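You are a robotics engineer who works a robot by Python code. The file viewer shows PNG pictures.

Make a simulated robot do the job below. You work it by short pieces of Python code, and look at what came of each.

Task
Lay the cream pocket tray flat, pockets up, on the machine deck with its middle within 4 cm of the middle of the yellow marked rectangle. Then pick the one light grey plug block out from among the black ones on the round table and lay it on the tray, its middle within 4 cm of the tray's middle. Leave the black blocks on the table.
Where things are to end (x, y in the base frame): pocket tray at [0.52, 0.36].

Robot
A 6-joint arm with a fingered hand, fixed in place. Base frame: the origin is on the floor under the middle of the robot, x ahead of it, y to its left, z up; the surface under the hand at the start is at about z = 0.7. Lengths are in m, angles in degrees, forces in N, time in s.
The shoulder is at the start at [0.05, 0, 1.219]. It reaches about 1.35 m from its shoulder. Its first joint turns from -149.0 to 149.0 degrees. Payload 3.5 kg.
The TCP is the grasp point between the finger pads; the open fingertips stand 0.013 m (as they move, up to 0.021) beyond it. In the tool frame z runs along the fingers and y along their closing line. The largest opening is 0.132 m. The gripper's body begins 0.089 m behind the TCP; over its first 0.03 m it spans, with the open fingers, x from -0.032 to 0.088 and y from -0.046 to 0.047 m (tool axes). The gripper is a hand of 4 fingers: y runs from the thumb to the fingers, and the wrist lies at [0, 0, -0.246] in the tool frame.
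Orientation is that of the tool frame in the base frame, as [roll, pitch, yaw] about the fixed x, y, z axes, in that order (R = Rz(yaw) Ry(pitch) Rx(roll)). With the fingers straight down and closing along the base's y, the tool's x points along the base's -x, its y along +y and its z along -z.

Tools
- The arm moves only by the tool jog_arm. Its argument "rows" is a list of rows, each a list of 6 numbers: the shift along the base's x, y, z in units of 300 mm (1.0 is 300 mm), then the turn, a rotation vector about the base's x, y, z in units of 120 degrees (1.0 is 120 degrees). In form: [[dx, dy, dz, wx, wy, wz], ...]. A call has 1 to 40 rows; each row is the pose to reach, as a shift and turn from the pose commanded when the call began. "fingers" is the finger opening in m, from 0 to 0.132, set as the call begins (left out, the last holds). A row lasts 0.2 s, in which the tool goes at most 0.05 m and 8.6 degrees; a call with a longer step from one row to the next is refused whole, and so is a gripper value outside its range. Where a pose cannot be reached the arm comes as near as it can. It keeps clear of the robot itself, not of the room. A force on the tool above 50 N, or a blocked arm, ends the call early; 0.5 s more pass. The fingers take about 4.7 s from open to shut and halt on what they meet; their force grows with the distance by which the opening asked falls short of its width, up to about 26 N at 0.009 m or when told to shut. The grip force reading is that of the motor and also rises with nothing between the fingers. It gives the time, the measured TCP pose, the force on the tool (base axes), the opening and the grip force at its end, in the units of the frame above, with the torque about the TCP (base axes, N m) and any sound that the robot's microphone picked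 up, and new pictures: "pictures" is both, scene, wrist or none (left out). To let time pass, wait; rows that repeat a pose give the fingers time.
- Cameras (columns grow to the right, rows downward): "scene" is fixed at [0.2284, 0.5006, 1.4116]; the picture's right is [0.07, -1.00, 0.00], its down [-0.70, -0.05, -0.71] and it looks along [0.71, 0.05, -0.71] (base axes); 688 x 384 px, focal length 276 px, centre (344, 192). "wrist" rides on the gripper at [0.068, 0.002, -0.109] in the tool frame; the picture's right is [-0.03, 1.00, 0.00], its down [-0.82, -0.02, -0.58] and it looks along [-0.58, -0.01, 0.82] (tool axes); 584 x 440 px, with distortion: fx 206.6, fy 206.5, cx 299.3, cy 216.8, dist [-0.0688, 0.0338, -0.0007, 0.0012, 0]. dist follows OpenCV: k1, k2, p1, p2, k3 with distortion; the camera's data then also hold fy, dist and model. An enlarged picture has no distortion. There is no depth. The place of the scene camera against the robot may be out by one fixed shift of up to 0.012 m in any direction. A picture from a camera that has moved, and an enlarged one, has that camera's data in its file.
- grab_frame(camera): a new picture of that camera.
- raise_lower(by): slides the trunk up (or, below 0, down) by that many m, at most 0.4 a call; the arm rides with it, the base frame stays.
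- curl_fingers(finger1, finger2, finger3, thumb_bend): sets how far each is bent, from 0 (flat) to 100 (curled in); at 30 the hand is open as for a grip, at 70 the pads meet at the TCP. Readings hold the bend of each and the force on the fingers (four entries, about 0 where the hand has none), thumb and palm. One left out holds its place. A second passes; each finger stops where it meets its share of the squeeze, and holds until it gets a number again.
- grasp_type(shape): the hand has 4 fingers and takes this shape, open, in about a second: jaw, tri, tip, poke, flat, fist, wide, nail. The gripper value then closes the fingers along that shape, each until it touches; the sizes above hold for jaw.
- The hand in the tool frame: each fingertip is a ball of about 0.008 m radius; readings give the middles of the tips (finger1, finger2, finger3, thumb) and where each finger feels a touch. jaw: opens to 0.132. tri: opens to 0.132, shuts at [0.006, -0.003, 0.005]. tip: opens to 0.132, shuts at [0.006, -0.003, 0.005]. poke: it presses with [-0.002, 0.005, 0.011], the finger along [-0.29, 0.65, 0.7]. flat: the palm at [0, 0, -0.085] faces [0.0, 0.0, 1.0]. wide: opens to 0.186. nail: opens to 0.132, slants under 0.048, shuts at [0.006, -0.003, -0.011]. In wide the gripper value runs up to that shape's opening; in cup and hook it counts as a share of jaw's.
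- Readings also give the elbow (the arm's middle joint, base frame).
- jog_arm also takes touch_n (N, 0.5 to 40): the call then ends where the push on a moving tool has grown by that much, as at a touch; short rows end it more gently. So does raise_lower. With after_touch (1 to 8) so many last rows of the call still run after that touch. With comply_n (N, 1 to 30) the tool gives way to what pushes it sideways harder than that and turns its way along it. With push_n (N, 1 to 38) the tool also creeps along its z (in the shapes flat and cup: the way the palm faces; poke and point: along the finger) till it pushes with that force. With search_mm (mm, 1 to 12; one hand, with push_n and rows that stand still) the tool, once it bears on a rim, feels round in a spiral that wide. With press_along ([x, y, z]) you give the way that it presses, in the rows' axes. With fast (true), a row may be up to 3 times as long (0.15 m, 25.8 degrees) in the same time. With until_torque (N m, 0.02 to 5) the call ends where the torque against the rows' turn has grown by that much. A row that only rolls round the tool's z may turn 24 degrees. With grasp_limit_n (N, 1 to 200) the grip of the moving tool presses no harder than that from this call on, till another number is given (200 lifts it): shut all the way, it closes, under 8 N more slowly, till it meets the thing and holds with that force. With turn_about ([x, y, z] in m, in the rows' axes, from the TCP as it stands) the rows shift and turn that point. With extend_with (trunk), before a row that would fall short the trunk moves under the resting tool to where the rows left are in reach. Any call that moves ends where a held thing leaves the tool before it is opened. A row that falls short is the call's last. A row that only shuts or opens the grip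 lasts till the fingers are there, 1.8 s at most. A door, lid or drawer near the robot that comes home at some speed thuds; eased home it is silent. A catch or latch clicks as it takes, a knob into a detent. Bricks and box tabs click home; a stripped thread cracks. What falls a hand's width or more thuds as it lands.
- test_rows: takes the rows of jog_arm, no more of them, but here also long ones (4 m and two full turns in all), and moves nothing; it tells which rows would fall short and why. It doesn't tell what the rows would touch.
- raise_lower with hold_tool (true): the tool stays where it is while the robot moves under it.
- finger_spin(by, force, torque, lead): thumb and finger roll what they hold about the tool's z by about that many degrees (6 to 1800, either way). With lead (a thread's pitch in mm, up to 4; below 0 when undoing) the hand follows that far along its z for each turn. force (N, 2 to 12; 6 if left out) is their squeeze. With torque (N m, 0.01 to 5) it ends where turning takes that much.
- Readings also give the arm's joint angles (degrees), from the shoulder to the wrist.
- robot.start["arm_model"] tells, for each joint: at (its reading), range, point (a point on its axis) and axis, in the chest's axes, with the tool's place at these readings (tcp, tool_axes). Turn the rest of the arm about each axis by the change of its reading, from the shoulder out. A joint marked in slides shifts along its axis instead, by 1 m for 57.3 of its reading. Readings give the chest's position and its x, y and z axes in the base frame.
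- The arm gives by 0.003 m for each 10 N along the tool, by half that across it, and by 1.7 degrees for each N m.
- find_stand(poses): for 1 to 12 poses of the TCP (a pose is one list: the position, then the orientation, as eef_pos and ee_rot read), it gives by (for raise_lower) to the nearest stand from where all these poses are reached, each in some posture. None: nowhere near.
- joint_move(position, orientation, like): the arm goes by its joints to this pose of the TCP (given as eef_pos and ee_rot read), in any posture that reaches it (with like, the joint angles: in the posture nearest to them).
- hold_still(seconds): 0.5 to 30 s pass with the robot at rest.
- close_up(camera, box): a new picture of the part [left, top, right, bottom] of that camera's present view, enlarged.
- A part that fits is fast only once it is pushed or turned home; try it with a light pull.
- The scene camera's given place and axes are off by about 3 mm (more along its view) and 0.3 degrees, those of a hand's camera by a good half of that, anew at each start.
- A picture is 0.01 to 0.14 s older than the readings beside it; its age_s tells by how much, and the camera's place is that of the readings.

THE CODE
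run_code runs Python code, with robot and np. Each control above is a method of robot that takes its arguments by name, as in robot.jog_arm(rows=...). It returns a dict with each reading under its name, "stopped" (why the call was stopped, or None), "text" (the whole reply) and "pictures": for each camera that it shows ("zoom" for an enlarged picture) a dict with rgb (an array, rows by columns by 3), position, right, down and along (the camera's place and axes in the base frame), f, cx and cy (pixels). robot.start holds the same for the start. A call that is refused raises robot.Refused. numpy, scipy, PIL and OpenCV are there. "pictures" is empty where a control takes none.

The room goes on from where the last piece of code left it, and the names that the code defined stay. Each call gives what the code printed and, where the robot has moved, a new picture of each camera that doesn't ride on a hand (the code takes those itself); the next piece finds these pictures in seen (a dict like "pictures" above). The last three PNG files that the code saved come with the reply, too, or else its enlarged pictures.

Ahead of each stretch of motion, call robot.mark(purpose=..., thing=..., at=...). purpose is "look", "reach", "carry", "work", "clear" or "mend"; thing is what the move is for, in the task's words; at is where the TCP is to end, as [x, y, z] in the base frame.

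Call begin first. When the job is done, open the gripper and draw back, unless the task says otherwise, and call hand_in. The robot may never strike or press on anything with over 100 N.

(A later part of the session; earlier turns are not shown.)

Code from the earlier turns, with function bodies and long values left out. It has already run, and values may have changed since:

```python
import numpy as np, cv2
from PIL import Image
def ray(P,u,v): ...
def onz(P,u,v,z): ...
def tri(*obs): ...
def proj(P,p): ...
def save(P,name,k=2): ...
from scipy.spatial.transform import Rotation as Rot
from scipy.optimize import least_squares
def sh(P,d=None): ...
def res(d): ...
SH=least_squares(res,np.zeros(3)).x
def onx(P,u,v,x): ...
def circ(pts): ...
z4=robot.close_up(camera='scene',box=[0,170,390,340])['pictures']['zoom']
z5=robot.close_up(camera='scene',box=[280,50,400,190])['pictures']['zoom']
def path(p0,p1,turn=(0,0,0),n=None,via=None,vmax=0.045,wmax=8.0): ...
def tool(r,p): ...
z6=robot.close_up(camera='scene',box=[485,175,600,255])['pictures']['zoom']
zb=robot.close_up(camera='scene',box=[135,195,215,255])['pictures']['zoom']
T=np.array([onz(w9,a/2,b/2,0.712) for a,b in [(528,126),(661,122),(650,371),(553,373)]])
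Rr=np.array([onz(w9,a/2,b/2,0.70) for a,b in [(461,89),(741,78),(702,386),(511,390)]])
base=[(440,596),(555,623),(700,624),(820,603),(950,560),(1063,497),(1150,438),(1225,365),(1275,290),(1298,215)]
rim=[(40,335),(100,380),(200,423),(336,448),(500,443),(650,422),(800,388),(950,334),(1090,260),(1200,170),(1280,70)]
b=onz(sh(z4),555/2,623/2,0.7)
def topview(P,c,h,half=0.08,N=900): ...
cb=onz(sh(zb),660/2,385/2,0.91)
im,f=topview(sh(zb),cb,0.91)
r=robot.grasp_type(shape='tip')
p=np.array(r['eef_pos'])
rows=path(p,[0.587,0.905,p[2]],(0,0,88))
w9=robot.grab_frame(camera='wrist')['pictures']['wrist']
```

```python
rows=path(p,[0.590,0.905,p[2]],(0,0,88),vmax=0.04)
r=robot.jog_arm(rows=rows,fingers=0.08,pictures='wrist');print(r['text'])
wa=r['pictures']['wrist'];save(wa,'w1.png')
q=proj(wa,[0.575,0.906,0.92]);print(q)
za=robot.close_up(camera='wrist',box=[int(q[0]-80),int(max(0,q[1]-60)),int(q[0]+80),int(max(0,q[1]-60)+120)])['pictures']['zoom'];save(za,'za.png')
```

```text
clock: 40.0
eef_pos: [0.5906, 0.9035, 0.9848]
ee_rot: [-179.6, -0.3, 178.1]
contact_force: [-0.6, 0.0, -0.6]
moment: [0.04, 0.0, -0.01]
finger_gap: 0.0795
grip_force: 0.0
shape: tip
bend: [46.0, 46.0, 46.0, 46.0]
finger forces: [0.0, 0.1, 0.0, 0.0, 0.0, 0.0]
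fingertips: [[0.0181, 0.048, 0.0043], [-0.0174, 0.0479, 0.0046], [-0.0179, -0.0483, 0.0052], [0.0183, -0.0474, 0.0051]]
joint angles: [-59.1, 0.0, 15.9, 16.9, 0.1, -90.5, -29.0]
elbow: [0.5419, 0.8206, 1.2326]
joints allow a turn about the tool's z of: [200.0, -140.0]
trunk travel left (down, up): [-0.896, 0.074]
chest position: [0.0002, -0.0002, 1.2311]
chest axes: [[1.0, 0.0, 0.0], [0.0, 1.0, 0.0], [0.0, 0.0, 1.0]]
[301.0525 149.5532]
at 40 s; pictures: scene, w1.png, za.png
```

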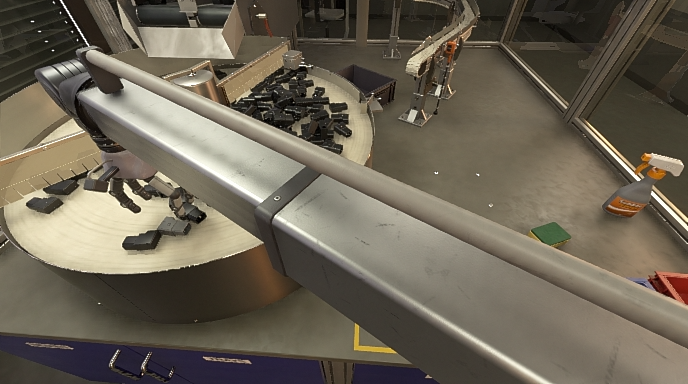

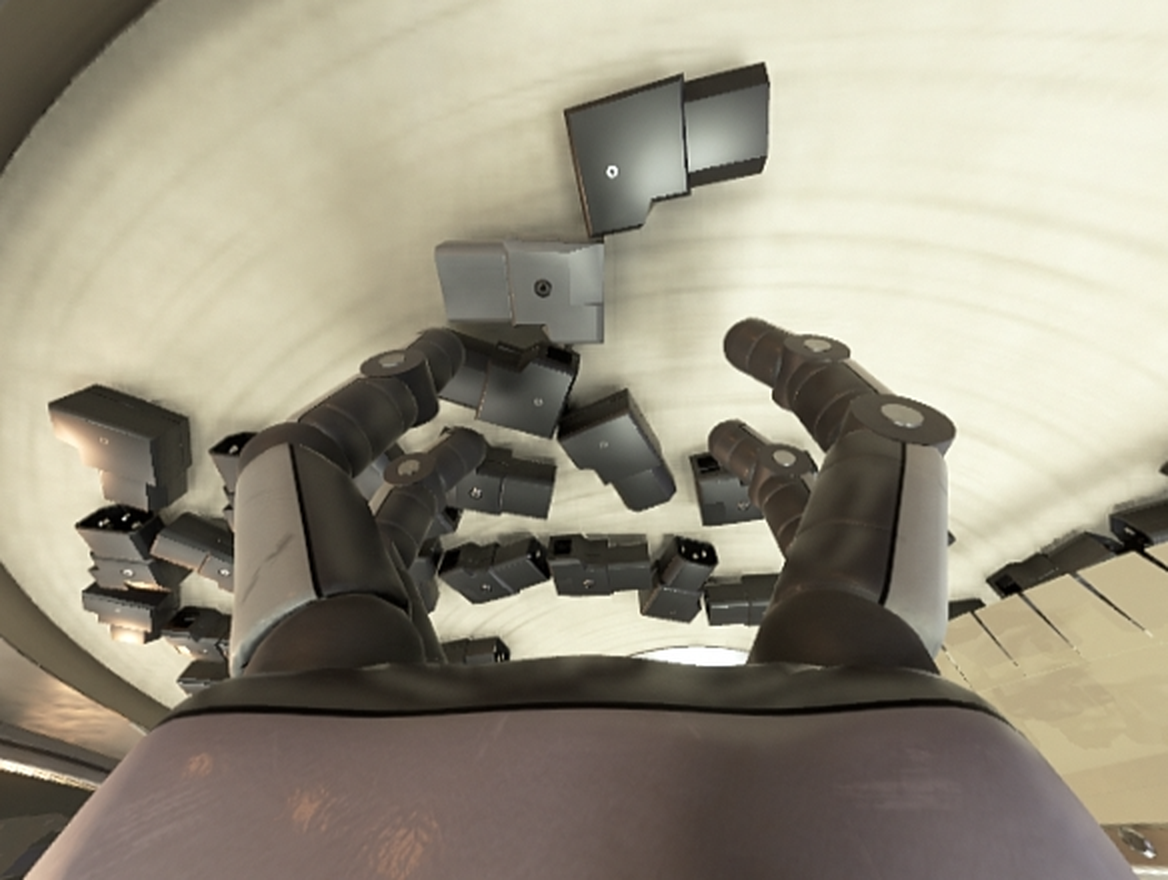

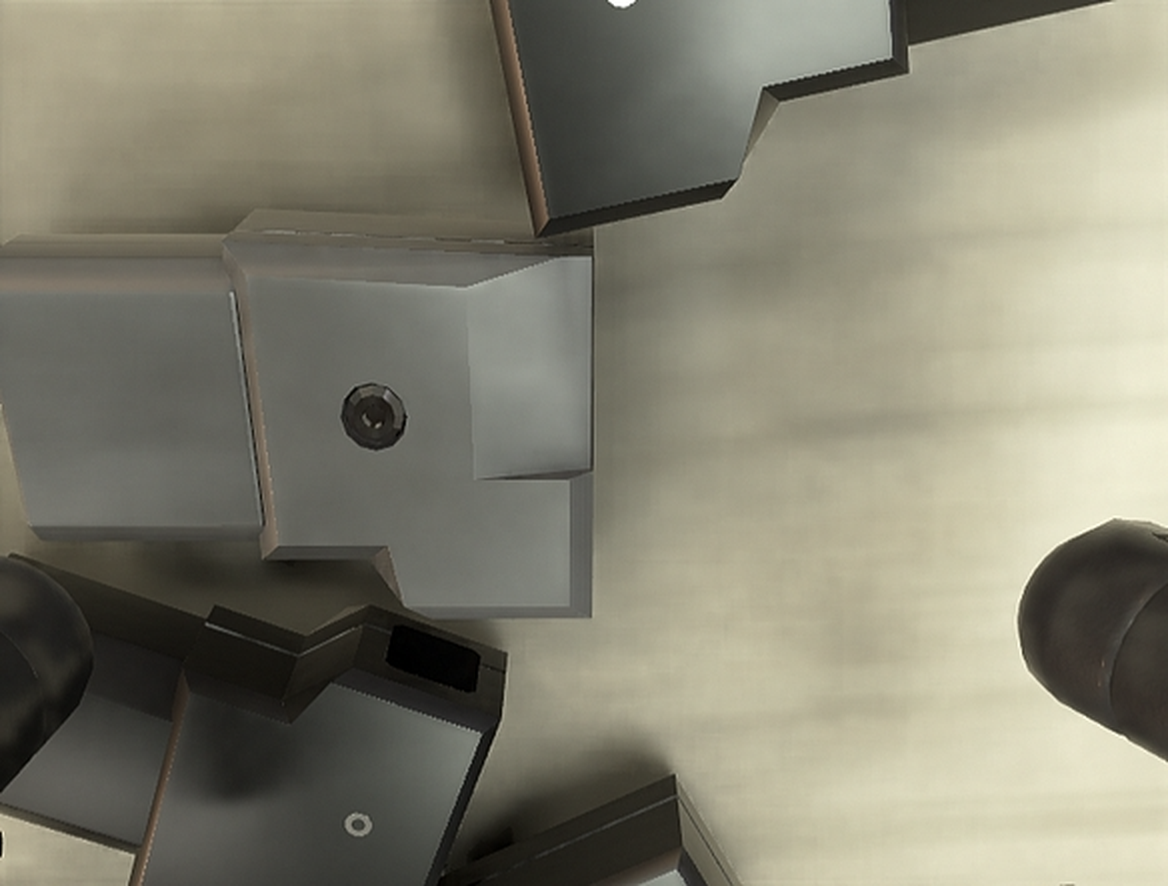

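```python
for a,b in [((374,417),(611,376)),((358,824),(792,171))]: print(tri((za,a[0]/2,a[1]/2),(sh(zb),b[0]/2,b[1]/2)))
for a,b in [((612,172),(347,533)),((603,444),(716,66)),((543,288),(611,376))]: print(tri((wa,a[0]/2,a[1]/2),(sh(zb),b[0]/2,b[1]/2)))
print('bottom corner',tri((za,252/2,209/2),(sh(zb),690/2,530/2)))
cb,_=tri((za,374/2,417/2),(sh(zb),611/2,376/2))
zc=robot.close_up(camera='wrist',box=[150,20,410,260])['pictures']['zoom']
im,f=topview(zc,cb+[0,-0.01,0],cb[2]);Image.fromarray(im).save('top.png')
im,f=topview(sh(zb),cb+[0,-0.01,0],cb[2]);Image.fromarray(im).save('top2.png')
zb2=robot.close_up(camera='scene',box=[135,195,215,255])['pictures']['zoom'];save(zb2,'zb.png')
```

```text
(array([0.557 , 0.888 , 0.9509]), [0.0039622935588475025, 0.0039622935588476075])
(array([0.6006, 0.8798, 0.9531]), [0.0034788485071879168, 0.003478848507187895])
(array([0.5243, 0.9137, 0.9485]), [0.003810566808525542, 0.003810566808525591])
(array([0.6218, 0.9041, 0.9547]), [0.0031338410498159396, 0.003133841049815948])
(array([0.5569, 0.888 , 0.9509]), [0.003893927207227731, 0.0038939272072279684])
bottom corner (array([0.5415, 0.8755, 0.9305]), [0.0037835487455218832, 0.003783548745521813])
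at 40 s; pictures: top.png, top2.png, zb.png
```

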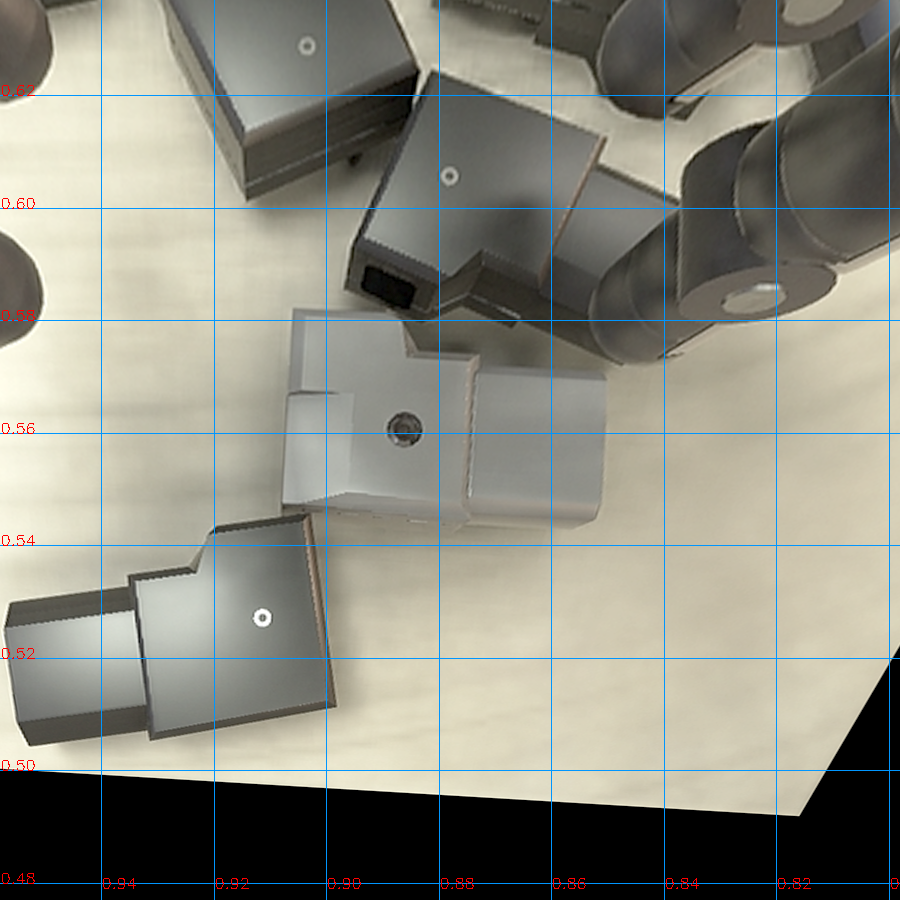

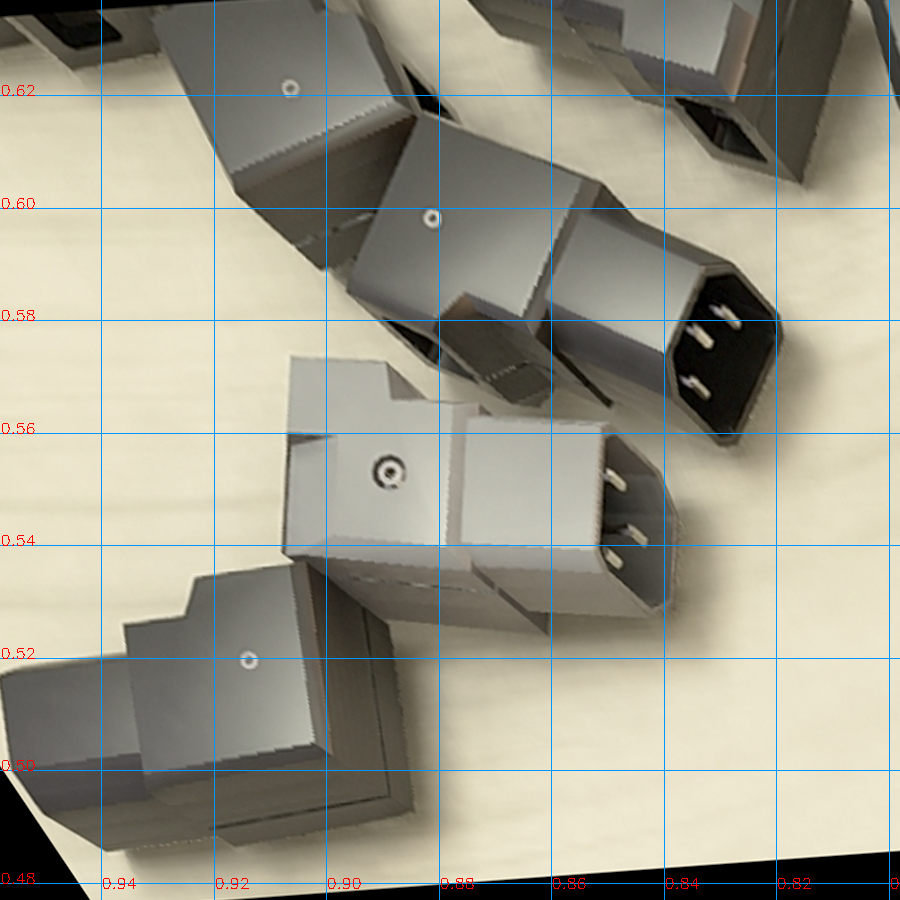

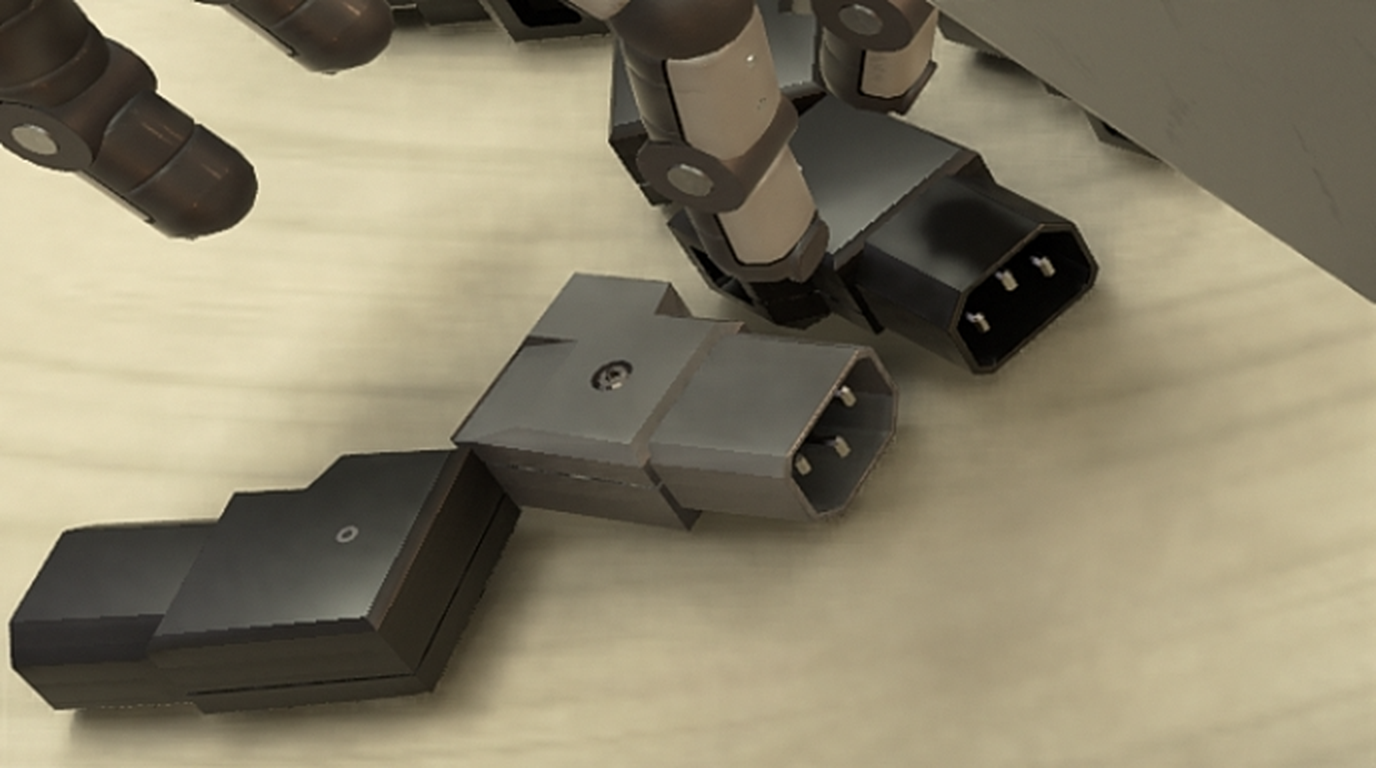

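```python
Rn=Rot.from_euler('xyz',r['ee_rot'],degrees=True);tp=np.array(r['eef_pos'])+Rn.apply(r['fingertips'])
im=cv2.resize(zb2['rgb'],None,fx=2,fy=2,interpolation=cv2.INTER_CUBIC)
ob=[(205,185),(340,22)]
d=least_squares(lambda d:np.r_[np.concatenate([(proj(sh(zb2,d),t)*2-o)/6/0.5 for t,o in zip(tp,ob)]),(d-SH)/0.004],SH).x;print(d)
for t in tp:
    q=proj(sh(zb2,d),t)*2;cv2.circle(im,tuple(int(a) for a in q),int(2*zb2['f']*0.008/((t-zb2['position']-d)@zb2['along'])),(255,0,0),1)
Image.fromarray(im).save('zb.png')
for a,b in [((612,172),(347,533)),((603,444),(716,66)),((543,288),(611,376))]: print(tri((wa,a[0]/2,a[1]/2),(sh(zb,d),b[0]/2,b[1]/2)))
print('bottom corner',tri((za,252/2,209/2),(sh(zb,d),690/2,530/2)))
im=cv2.resize(wa['rgb'],None,fx=2,fy=2,interpolation=cv2.INTER_CUBIC)
for t in tp:
    q=proj(wa,t)*2;cv2.circle(im,tuple(int(a) for a in q),int(2*wa['f']*0.008/((t-wa['position'])@wa['along'])),(255,0,0),1)
Image.fromarray(im).save('w1.png')
def wrist_rows(r,R1,pt_tool,pt_xy,n,R0=None,p0=None):
    """rows that take the wrist level to where pt_tool stands over pt_xy with orientation R1"""
    R0=R0 or Rot.from_euler('xyz',r['ee_rot'],degrees=True);p0=np.array(r['eef_pos']) if p0 is None else p0
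    W=np.array([0,0,-0.2463]);w0=p0+R0.apply(W)
    w1=np.r_[np.array(pt_xy)+R1.apply(W-np.array(pt_tool))[:2],w0[2]]
    rv=(R1*R0.inv()).as_rotvec();k=max(1,n//3)
    vv=np.array([min(1,(i+0.7)/(k+0.5),(n-i-0.3)/(k+0.5)) for i in range(n)]);s=np.cumsum(vv)/vv.sum()
    out=[]
    for a in s:
        Ra=Rot.from_rotvec(rv*a)*R0;out.append(np.r_[(w0+(w1-w0)*a-Ra.apply(W)-p0)/0.3,np.degrees(rv*a)/120].tolist())
    return out
Rg=Rot.from_euler('z',-2.5,degrees=True)*Rot.from_euler('y',36,degrees=True)*Rot.from_euler('xyz',[180,0,180],degrees=True)
print(Rg.as_matrix())
PT=[-0.018,0,0.005]
rows=wrist_rows(r,Rg,PT,[0.5595,0.8787],8);print(np.array(rows)[-1]*[.3,.3,.3,120,120,120]);print(robot.test_rows(rows=rows)['text'])
```

```text
[-0.0019 -0.0026 -0.0029]
(array([0.5265, 0.9119, 0.955 ]), [0.0009069903084371644, 0.0009069903084370759])
(array([0.6251, 0.9036, 0.9564]), [0.0005075760721350402, 0.0005075760721349834])
(array([0.559 , 0.8871, 0.9553]), [0.0004276143164781344, 0.00042761431647826464])
bottom corner (array([0.5438, 0.8748, 0.9353]), [0.0004437160591892225, 0.00044371605918911686])
[[-0.8082  0.0436 -0.5872]
 [ 0.0353  0.999   0.0256]
 [ 0.5878  0.     -0.809 ]]
[-0.0427 -0.0243  0.047   1.7565 35.6589 -0.7071]
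every row is in reach
fingertips at the last pose, as now bent (base frame): [[0.532, 0.928, 1.038], [0.561, 0.926, 1.017], [0.556, 0.831, 1.017], [0.527, 0.832, 1.038]]
at 40 s; pictures: scene, zb.png, w1.png
```

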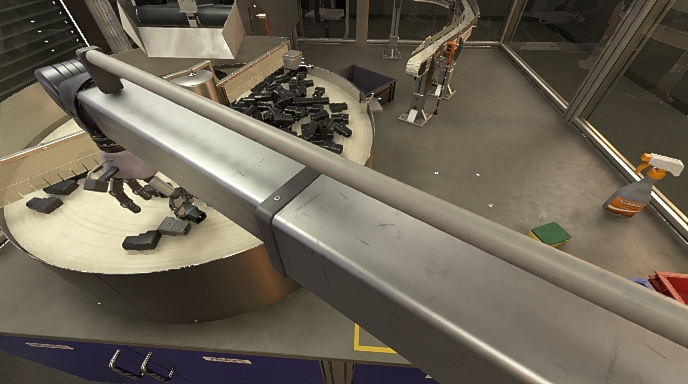

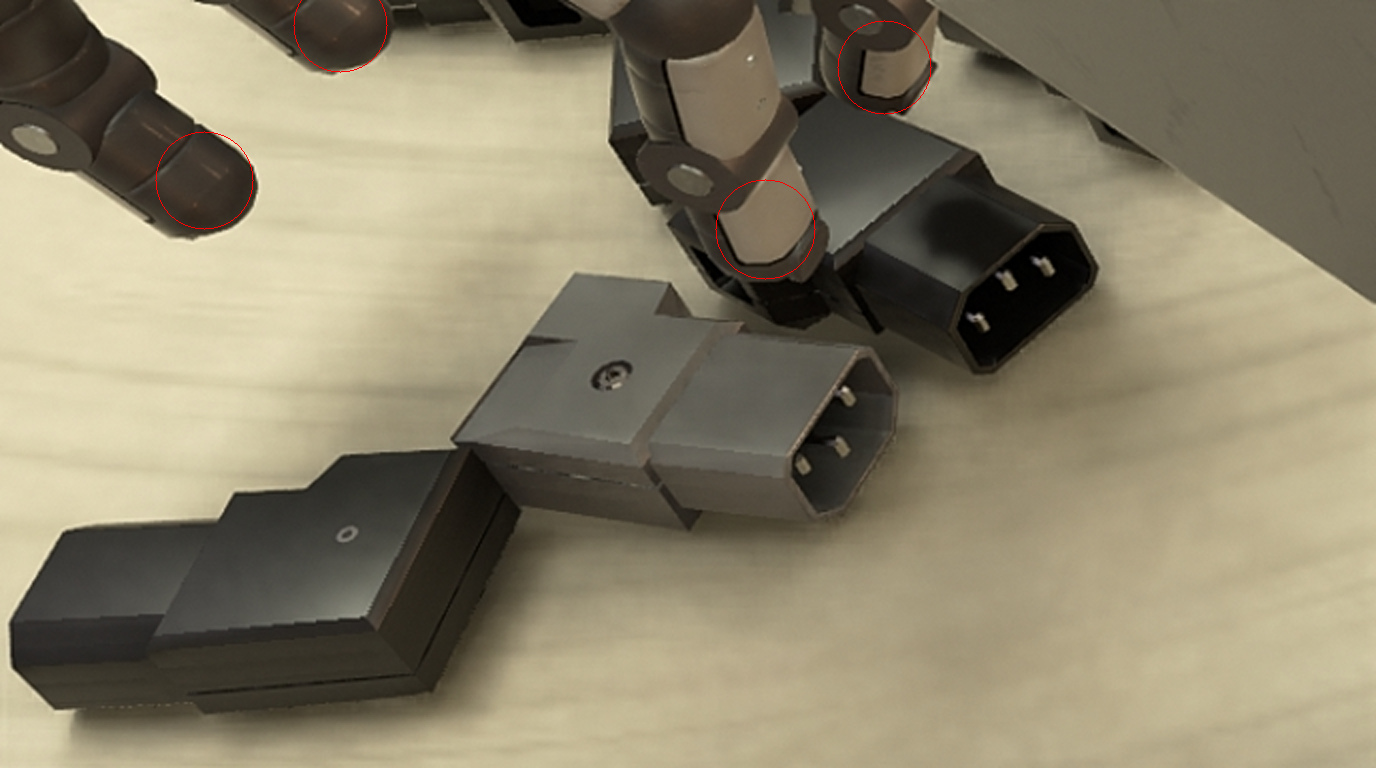

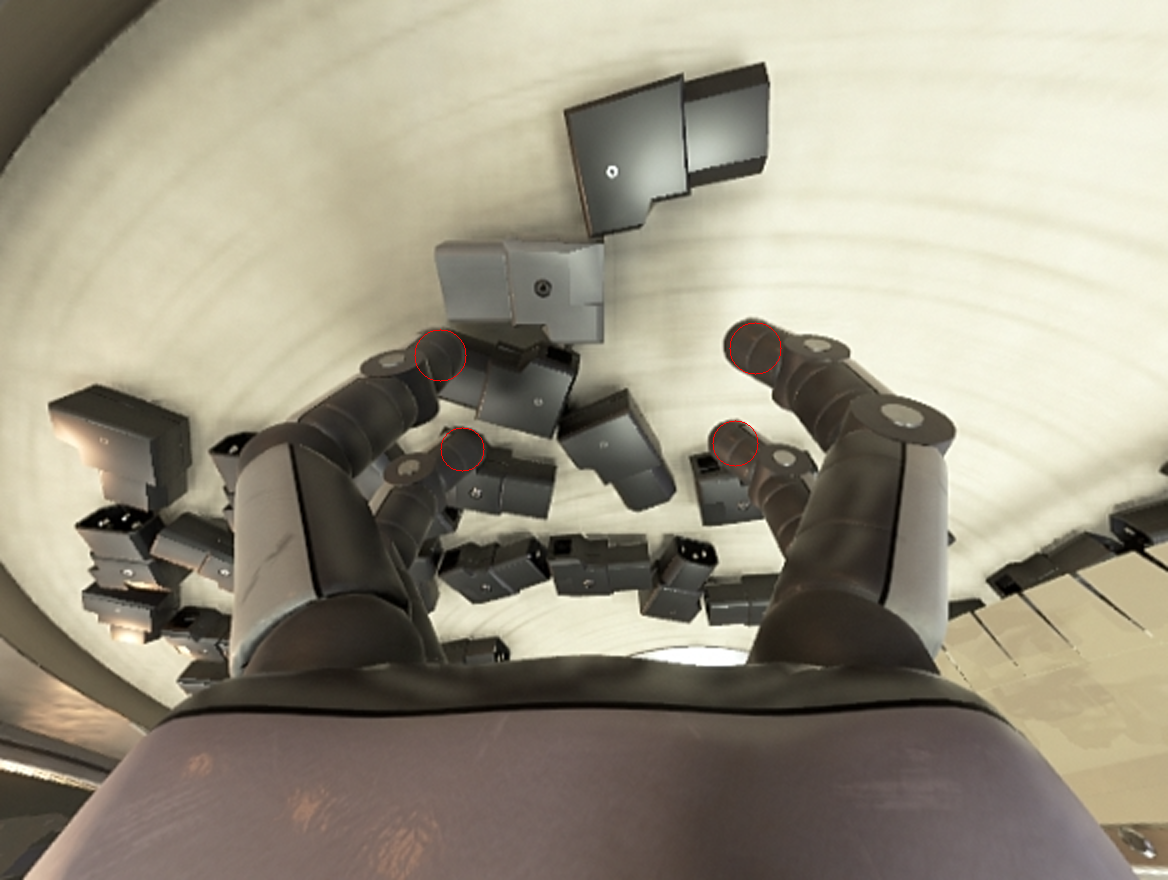

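```python
SH2=d.copy()
Rg=Rot.from_euler('z',-2.5,degrees=True)*Rot.from_euler('y',40,degrees=True)*Rot.from_euler('xyz',[180,0,180],degrees=True)
robot.mark(purpose='reach',thing='light grey plug block',at=(np.array([0.5595,0.8793,0.9455])-Rg.apply(PT)).tolist())
Rc=Rot.from_euler('xyz',[-179.75,-0.2,178.0],degrees=True)
rows=wrist_rows(r,Rg,PT,[0.5595,0.8793],9,R0=Rc,p0=np.array([0.5903,0.9035,0.9848]))
t=robot.test_rows(rows=rows)['text'];print(t)
def pinch(r): 
    f=np.array(r['fingertips']);return np.array(r['eef_pos'])+Rot.from_euler('xyz',r['ee_rot'],degrees=True).apply((f[1]+f[2])/2)
if t.startswith('every'):
    r=robot.jog_arm(rows=rows,fingers=0.074,pictures='wrist');print(r['text'],pinch(r))
    wb=r['pictures']['wrist'];save(wb,'w1.png')
    q=proj(wb,[0.5595,0.8793,0.955])
    zc=robot.close_up(camera='wrist',box=[int(q[0]-100),int(q[1]-90),int(q[0]+100),int(q[1]+90)])['pictures']['zoom']
    im,f=topview(zc,[0.56,0.88],0.955)
    for t_ in np.array(r['eef_pos'])+Rot.from_euler('xyz',r['ee_rot'],degrees=True).apply(r['fingertips']): cv2.circle(im,f(*t_[:2]),45,(255,0,0),2)
    Image.fromarray(im).save('top.png')
```

```text
every row is in reach
fingertips at the last pose, as now bent (base frame): [[0.534, 0.928, 1.05], [0.561, 0.927, 1.027], [0.557, 0.831, 1.027], [0.529, 0.832, 1.05]]
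clock: 42.1
eef_pos: [0.5483, 0.8795, 1.0417]
ee_rot: [179.7, -39.9, 178.0]
contact_force: [0.8, -0.4, 0.5]
moment: [-0.01, 0.0, 0.03]
finger_gap: 0.0737
grip_force: 0.1
shape: tip
bend: [48.0, 48.0, 48.0, 48.0]
finger forces: [0.0, 0.0, 0.0, 0.1, 0.0, 0.0]
fingertips: [[0.0183, 0.0445, 0.0046], [-0.0182, 0.0446, 0.0052], [-0.0186, -0.0438, 0.0053], [0.0182, -0.0455, 0.0057]]
joint angles: [-53.0, 0.0, 17.0, 18.0, 34.7, -111.1, -28.0]
elbow: [0.6452, 0.7891, 1.2315]
joints allow a turn about the tool's z of: [200.0, -140.0]
trunk travel left (down, up): [-0.896, 0.074]
chest position: [0.0002, -0.0002, 1.2313]
chest axes: [[1.0, 0.0, 0.0], [0.0, 1.0, 0.0], [0.0, 0.0, 1.0]] [0.5591 0.8796 1.0259]
at 42 s; pictures: scene, w1.png, top.png
```

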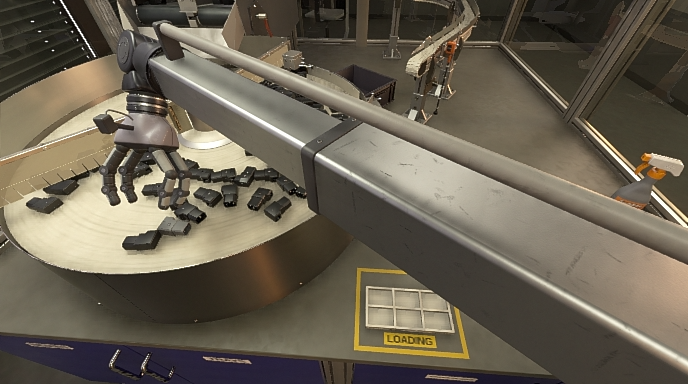

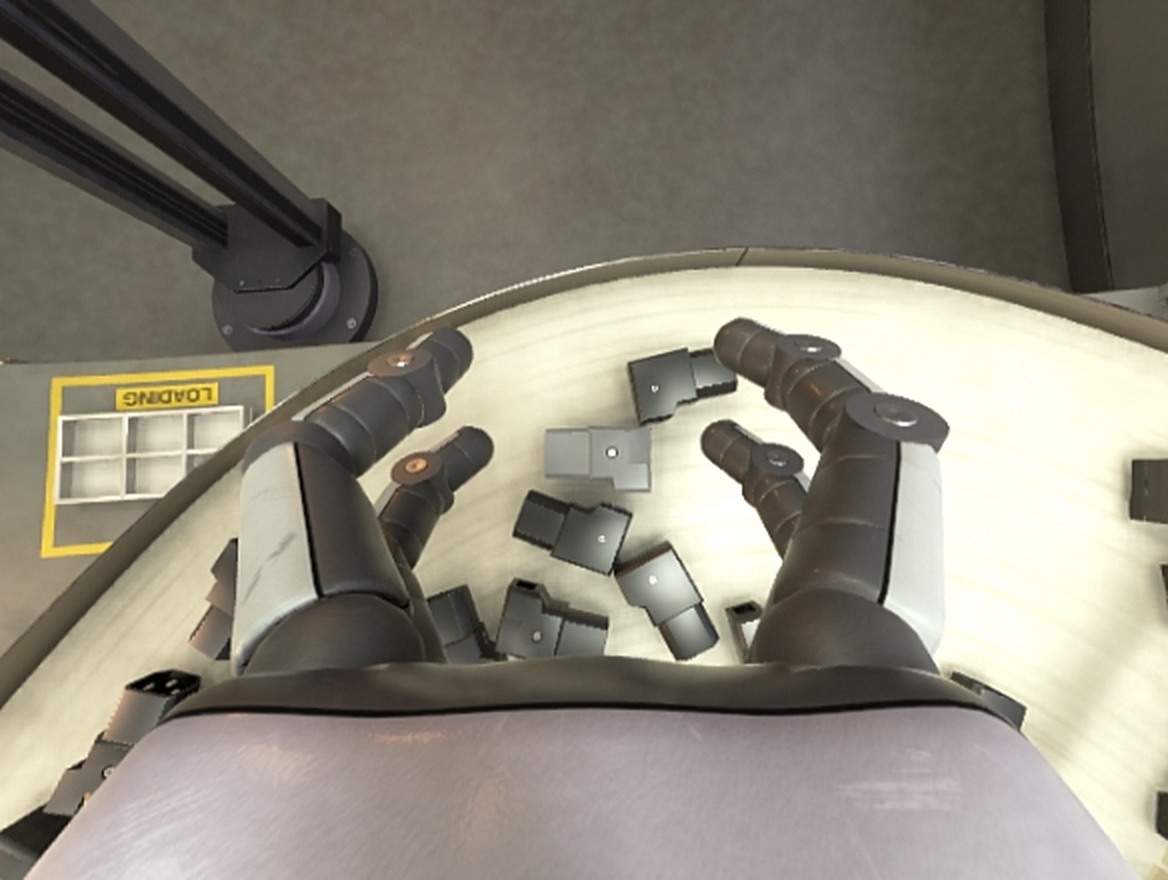

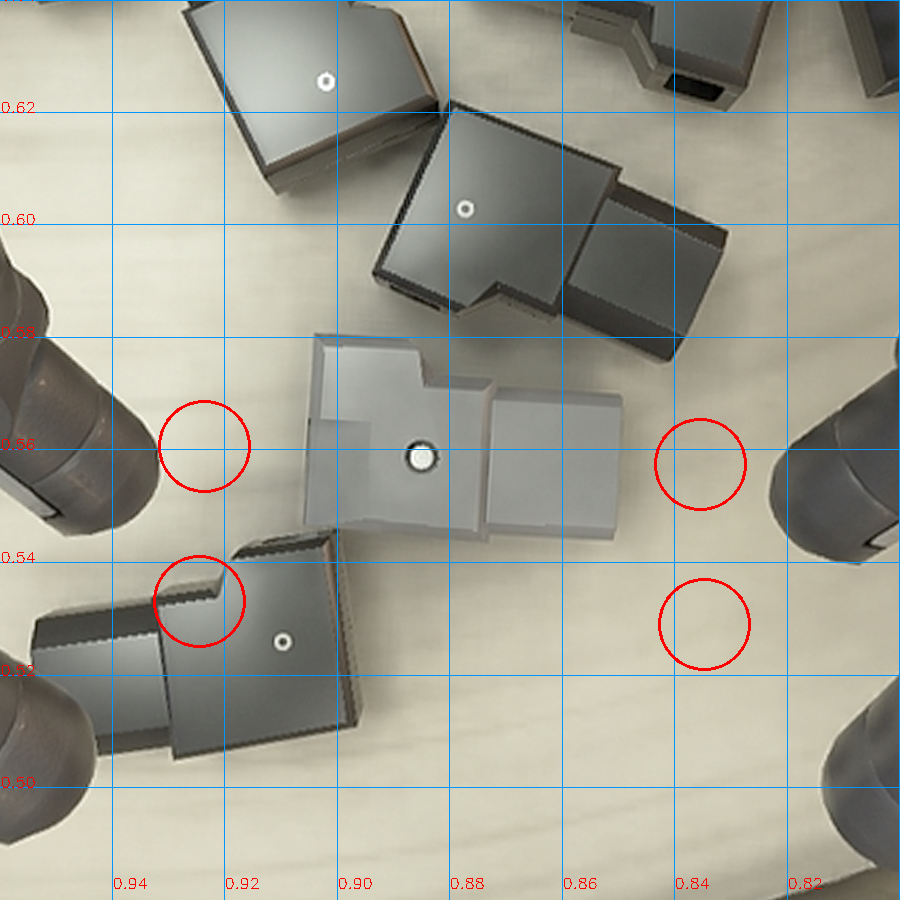

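```python
print('rim',tri((wb,747/2,248/2),(sh(z4,SH2),331/2,446/2)))
print('screw',tri((wb,611.5/2,452.5/2),(wa,543/2,288/2),(sh(zb,SH2),611/2,376/2)))
r=robot.raise_lower(by=0.9442-pinch(r)[2],touch_n=2.5);print(r['text'],pinch(r))
wc=robot.grab_frame(camera='wrist')['pictures']['wrist'];save(wc,'w1.png')
zb2=robot.close_up(camera='scene',box=[135,195,215,255])['pictures']['zoom'];save(zb2,'zb.png')
```

```text
rim (array([0.4462, 0.9708, 0.9485]), [0.0009202290320376219, 0.0009202290320375298])
screw (array([0.5587, 0.8863, 0.9558]), [0.001241330885809749, 0.0009500214544619729, 0.0007276543597246109])
clock: 47.8
eef_pos: [0.5474, 0.8802, 0.9611]
ee_rot: [179.6, -39.9, 178.0]
contact_force: [0.7, -0.6, -0.3]
moment: [0.01, 0.02, 0.03]
finger_gap: 0.0737
grip_force: 0.1
shape: tip
bend: [48.0, 48.0, 48.0, 48.0]
finger forces: [0.1, 0.0, 0.0, 0.0, 0.0, 0.1]
fingertips: [[0.0183, 0.0445, 0.0046], [-0.0182, 0.0446, 0.0052], [-0.0186, -0.0438, 0.0053], [0.0182, -0.0455, 0.0057]]
joint angles: [-53.0, 0.0, 17.0, 18.0, 34.8, -111.2, -28.0]
elbow: [0.647, 0.7921, 1.1478]
trunk travel left (down, up): [-0.814, 0.156]
chest position: [-0.0001, 0.0004, 1.1501]
chest axes: [[1.0, 0.0, 0.0], [0.0, 1.0, 0.0001], [0.0, -0.0001, 1.0]] [0.5582 0.8803 0.9453]
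at 48 s; pictures: scene, w1.png, zb.png
```

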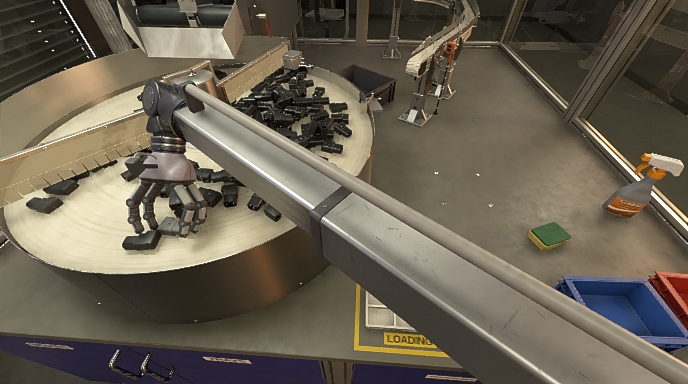

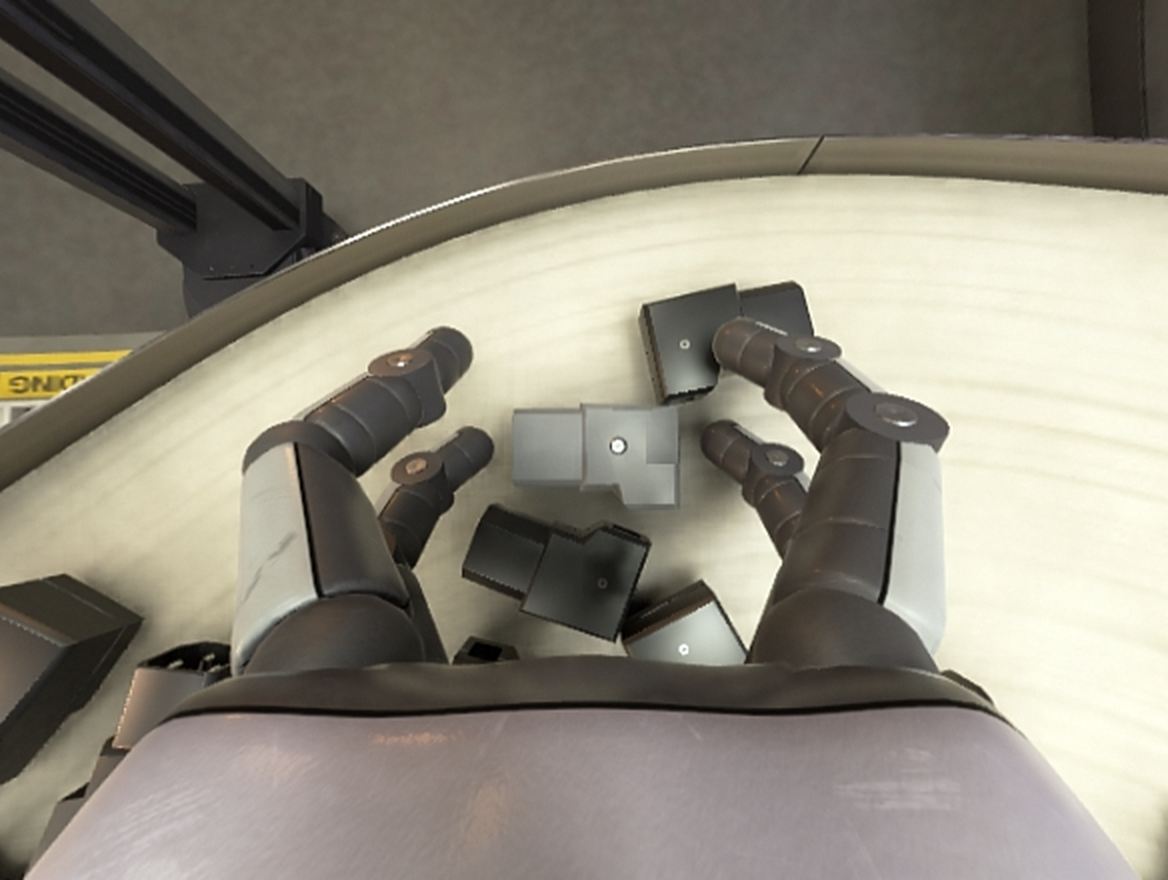

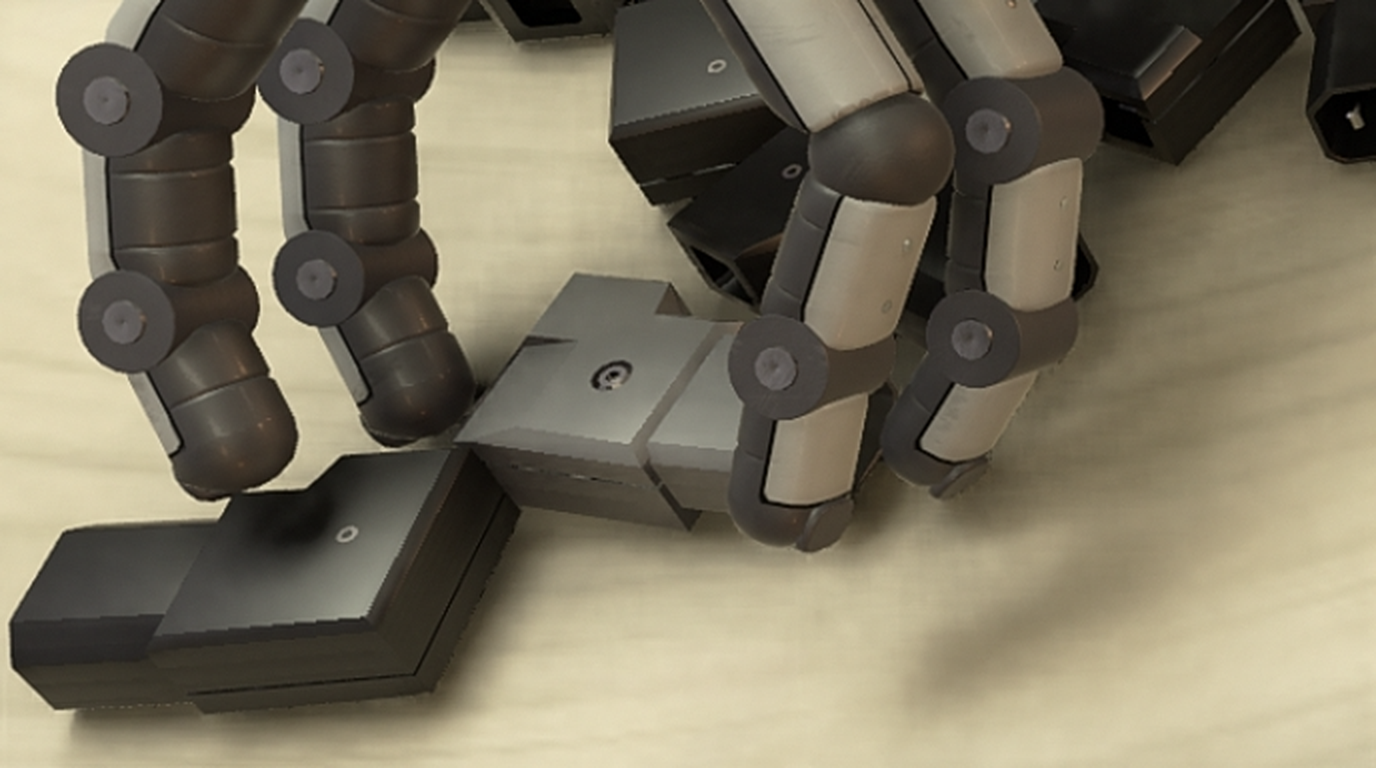

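```python
hs=[]
for a,b,c_ in [((655,388),(685,343.5),(612,172)),((653,579),(683.5,649),(603,444)),((611.5,452.5),(618,445.5),(543,288))]:
    pp,e=tri((wb,a[0]/2,a[1]/2),(wc,b[0]/2,b[1]/2),(wa,c_[0]/2,c_[1]/2));print(pp,e);hs.append(pp[2])
for h in (0.951,0.953,0.955,0.957): print(h,np.linalg.norm(onz(wb,655/2,388/2,h)-onz(wb,653/2,579/2,h)),np.linalg.norm(onz(wc,685/2,343.5/2,h)-onz(wc,683.5/2,649/2,h)))
top=tri((wc,618/2,445.5/2),(sh(zb2,SH2),611/2,376/2));print(top)
if top[0][2]-pinch(r)[2]>0.008:
    r=robot.jog_arm(rows=[[0]*6],fingers=0.044,grasp_limit_n=8,pictures='wrist');print(r['text'],pinch(r))
    wd=r['pictures']['wrist'];save(wd,'w1.png')
    zb2=robot.close_up(camera='scene',box=[135,195,215,255])['pictures']['zoom'];save(zb2,'zb.png')
```

```text
[0.5266 0.9103 0.9591] [0.0006236015324064058, 0.0005664958064733665, 0.0010349735254583322]
[0.625  0.9029 0.9548] [0.0007189690500291072, 0.0007363754198683438, 0.0008589371878780509]
[0.5585 0.8861 0.9565] [0.0011130560138790325, 0.0007536907480413265, 0.0011703658257355876]
0.951 0.1013910726942497 0.10241484119861377
0.953 0.10047184266075705 0.10094230573925202
0.955 0.0995526126272643 0.09946977027989026
0.957 0.09863338259377152 0.0979972348205284
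(array([0.5577, 0.8862, 0.9564]), [3.972554378960057e-05, 3.972554378964494e-05])
clock: 49.3
eef_pos: [0.5476, 0.8802, 0.9613]
ee_rot: [179.6, -39.9, 178.0]
contact_force: [0.6, -0.3, 2.2]
mean force: [-0.01, 0.05, 0.18]
moment: [0.01, -0.02, -0.03]
finger_gap: 0.046
grip_force: 0.1
shape: tip
bend: [57.0, 54.0, 54.0, 56.0]
finger forces: [0.0, 3.9, 3.5, 0.1, 0.0, 0.0]
fingertips: [[0.0184, 0.0303, 0.0052], [-0.0184, 0.0354, 0.0068], [-0.0177, -0.0339, 0.0064], [0.0176, -0.0297, 0.0048]]
touch: [-, [-0.0174, 0.029, 0.0066], [-0.0189, -0.028, 0.0055], -]
joint angles: [-53.0, 0.0, 17.0, 18.0, 34.8, -111.2, -28.0]
elbow: [0.6454, 0.7929, 1.1471]
joints allow a turn about the tool's z of: [200.0, -140.0]
trunk travel left (down, up): [-0.814, 0.156]
chest position: [-0.0002, 0.0004, 1.1502]
chest axes: [[1.0, 0.0, 0.0001], [0.0, 1.0, 0.0001], [-0.0001, -0.0001, 1.0]] [0.5572 0.8807 0.9447]
at 49 s; pictures: scene, w1.png, zb.png
```

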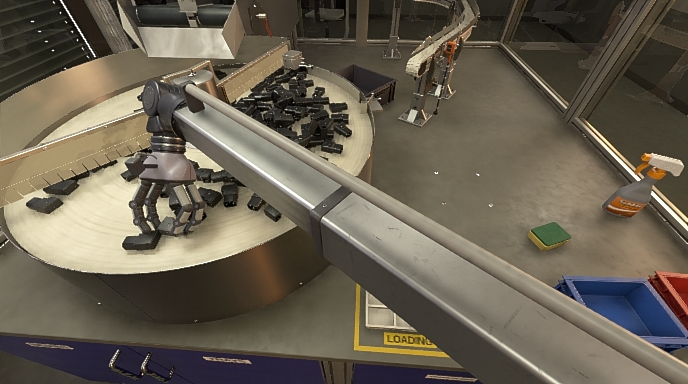

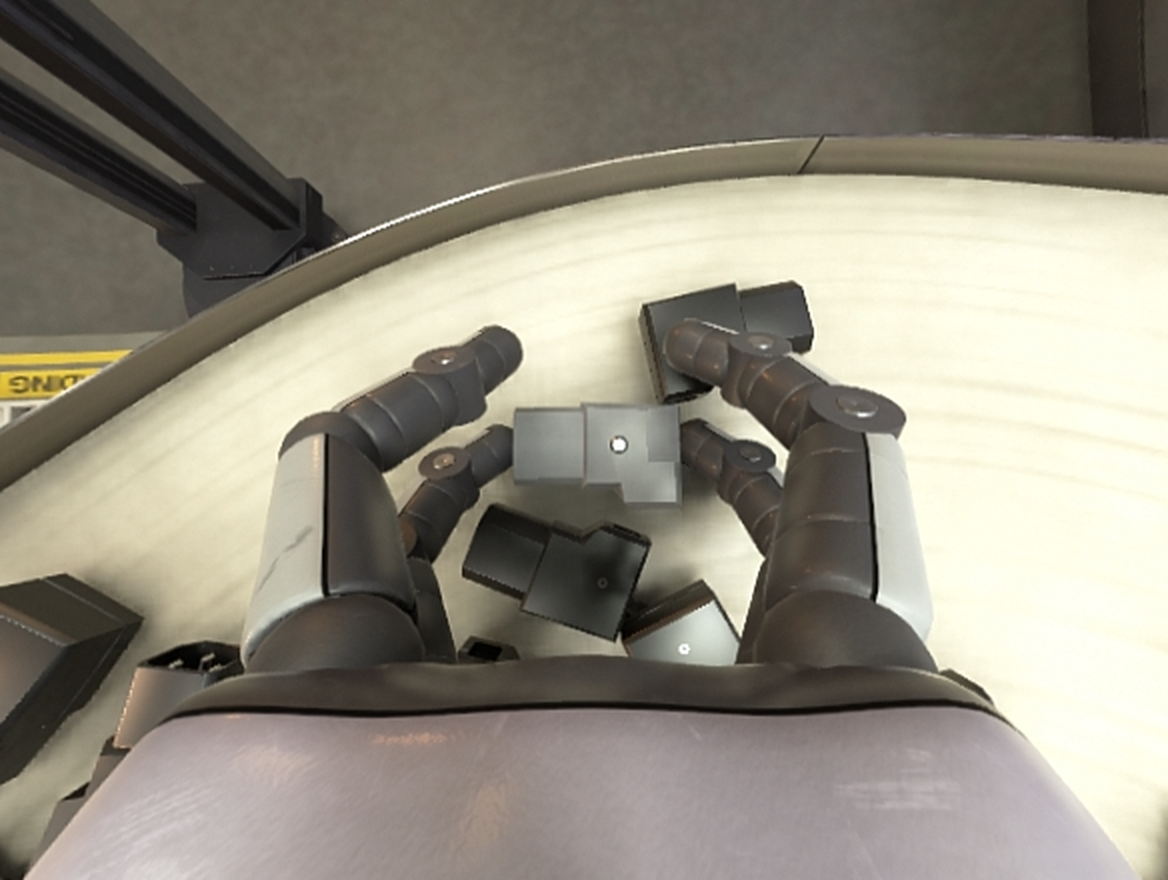

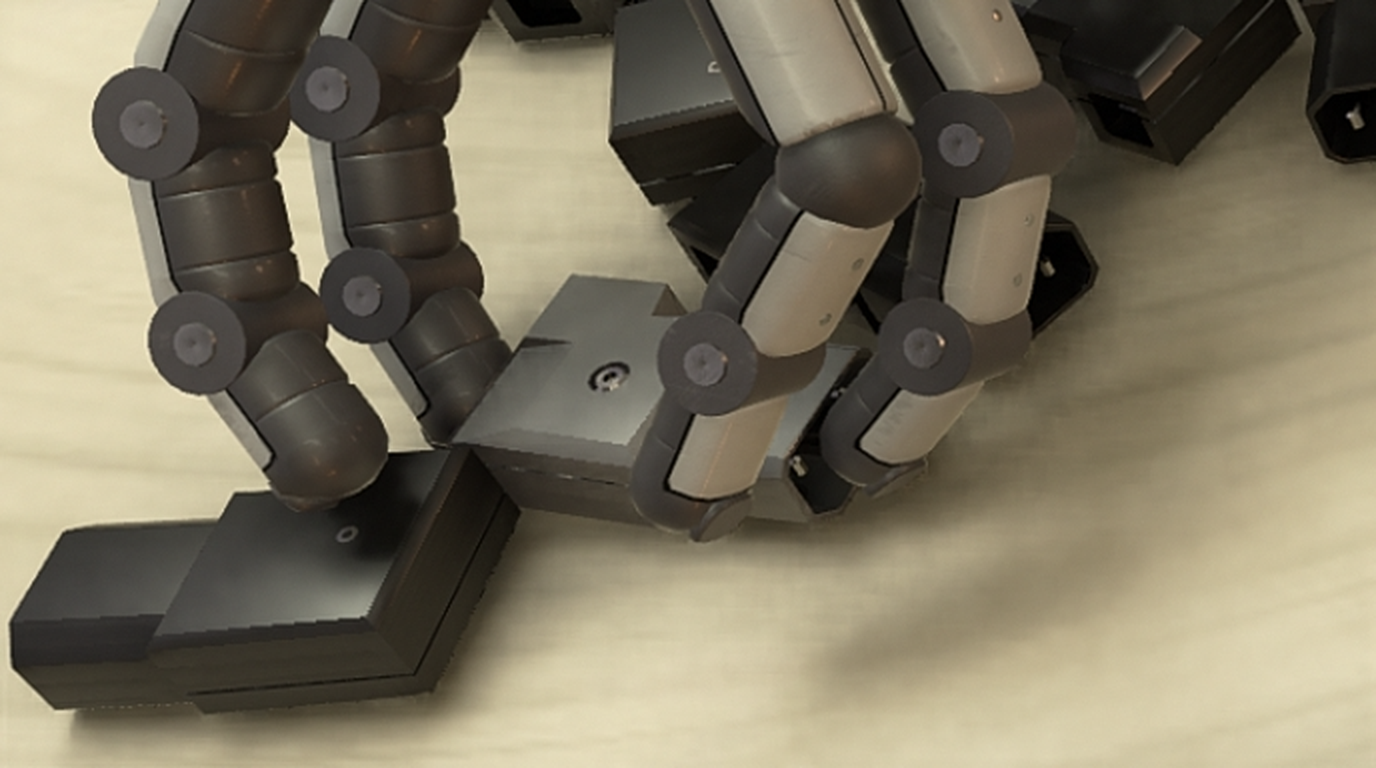

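```python
robot.mark(purpose='carry',thing='light grey plug block',at=[0.527,0.36,0.735])
r=robot.raise_lower(by=0.045);print(r['text'],pinch(r))
we=robot.grab_frame(camera='wrist')['pictures']['wrist'];save(we,'w1.png')
zb2=robot.close_up(camera='scene',box=[125,180,215,255])['pictures']['zoom'];save(zb2,'zb.png')
ze=robot.close_up(camera='wrist',box=[235,175,365,275])['pictures']['zoom'];save(ze,'ze.png')
```

```text
clock: 50.5
eef_pos: [0.5485, 0.8792, 1.0051]
ee_rot: [179.6, -40.1, 177.9]
contact_force: [-1.0, -0.1, 0.0]
moment: [0.03, 0.03, 0.0]
finger_gap: 0.046
grip_force: 0.1
shape: tip
bend: [57.0, 54.0, 54.0, 56.0]
finger forces: [0.0, 9.1, 8.9, 0.1, 0.0, 0.0]
fingertips: [[0.0184, 0.0303, 0.0052], [-0.018, 0.0346, 0.0058], [-0.0177, -0.0339, 0.0064], [0.0176, -0.0297, 0.0048]]
touch: [-, [-0.0175, 0.0282, 0.0065], [-0.0179, -0.0286, 0.0063], -]
joint angles: [-53.0, 0.0, 17.0, 18.0, 34.9, -111.3, -28.0]
elbow: [0.6467, 0.7933, 1.1921]
trunk travel left (down, up): [-0.859, 0.111]
chest position: [0.0008, -0.0001, 1.1929]
chest axes: [[1.0, 0.0, -0.0001], [0.0, 1.0, -0.0001], [0.0001, 0.0001, 1.0]] [0.5582 0.8792 0.9889]
at 51 s; pictures: scene, w1.png, zb.png, ze.png
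```

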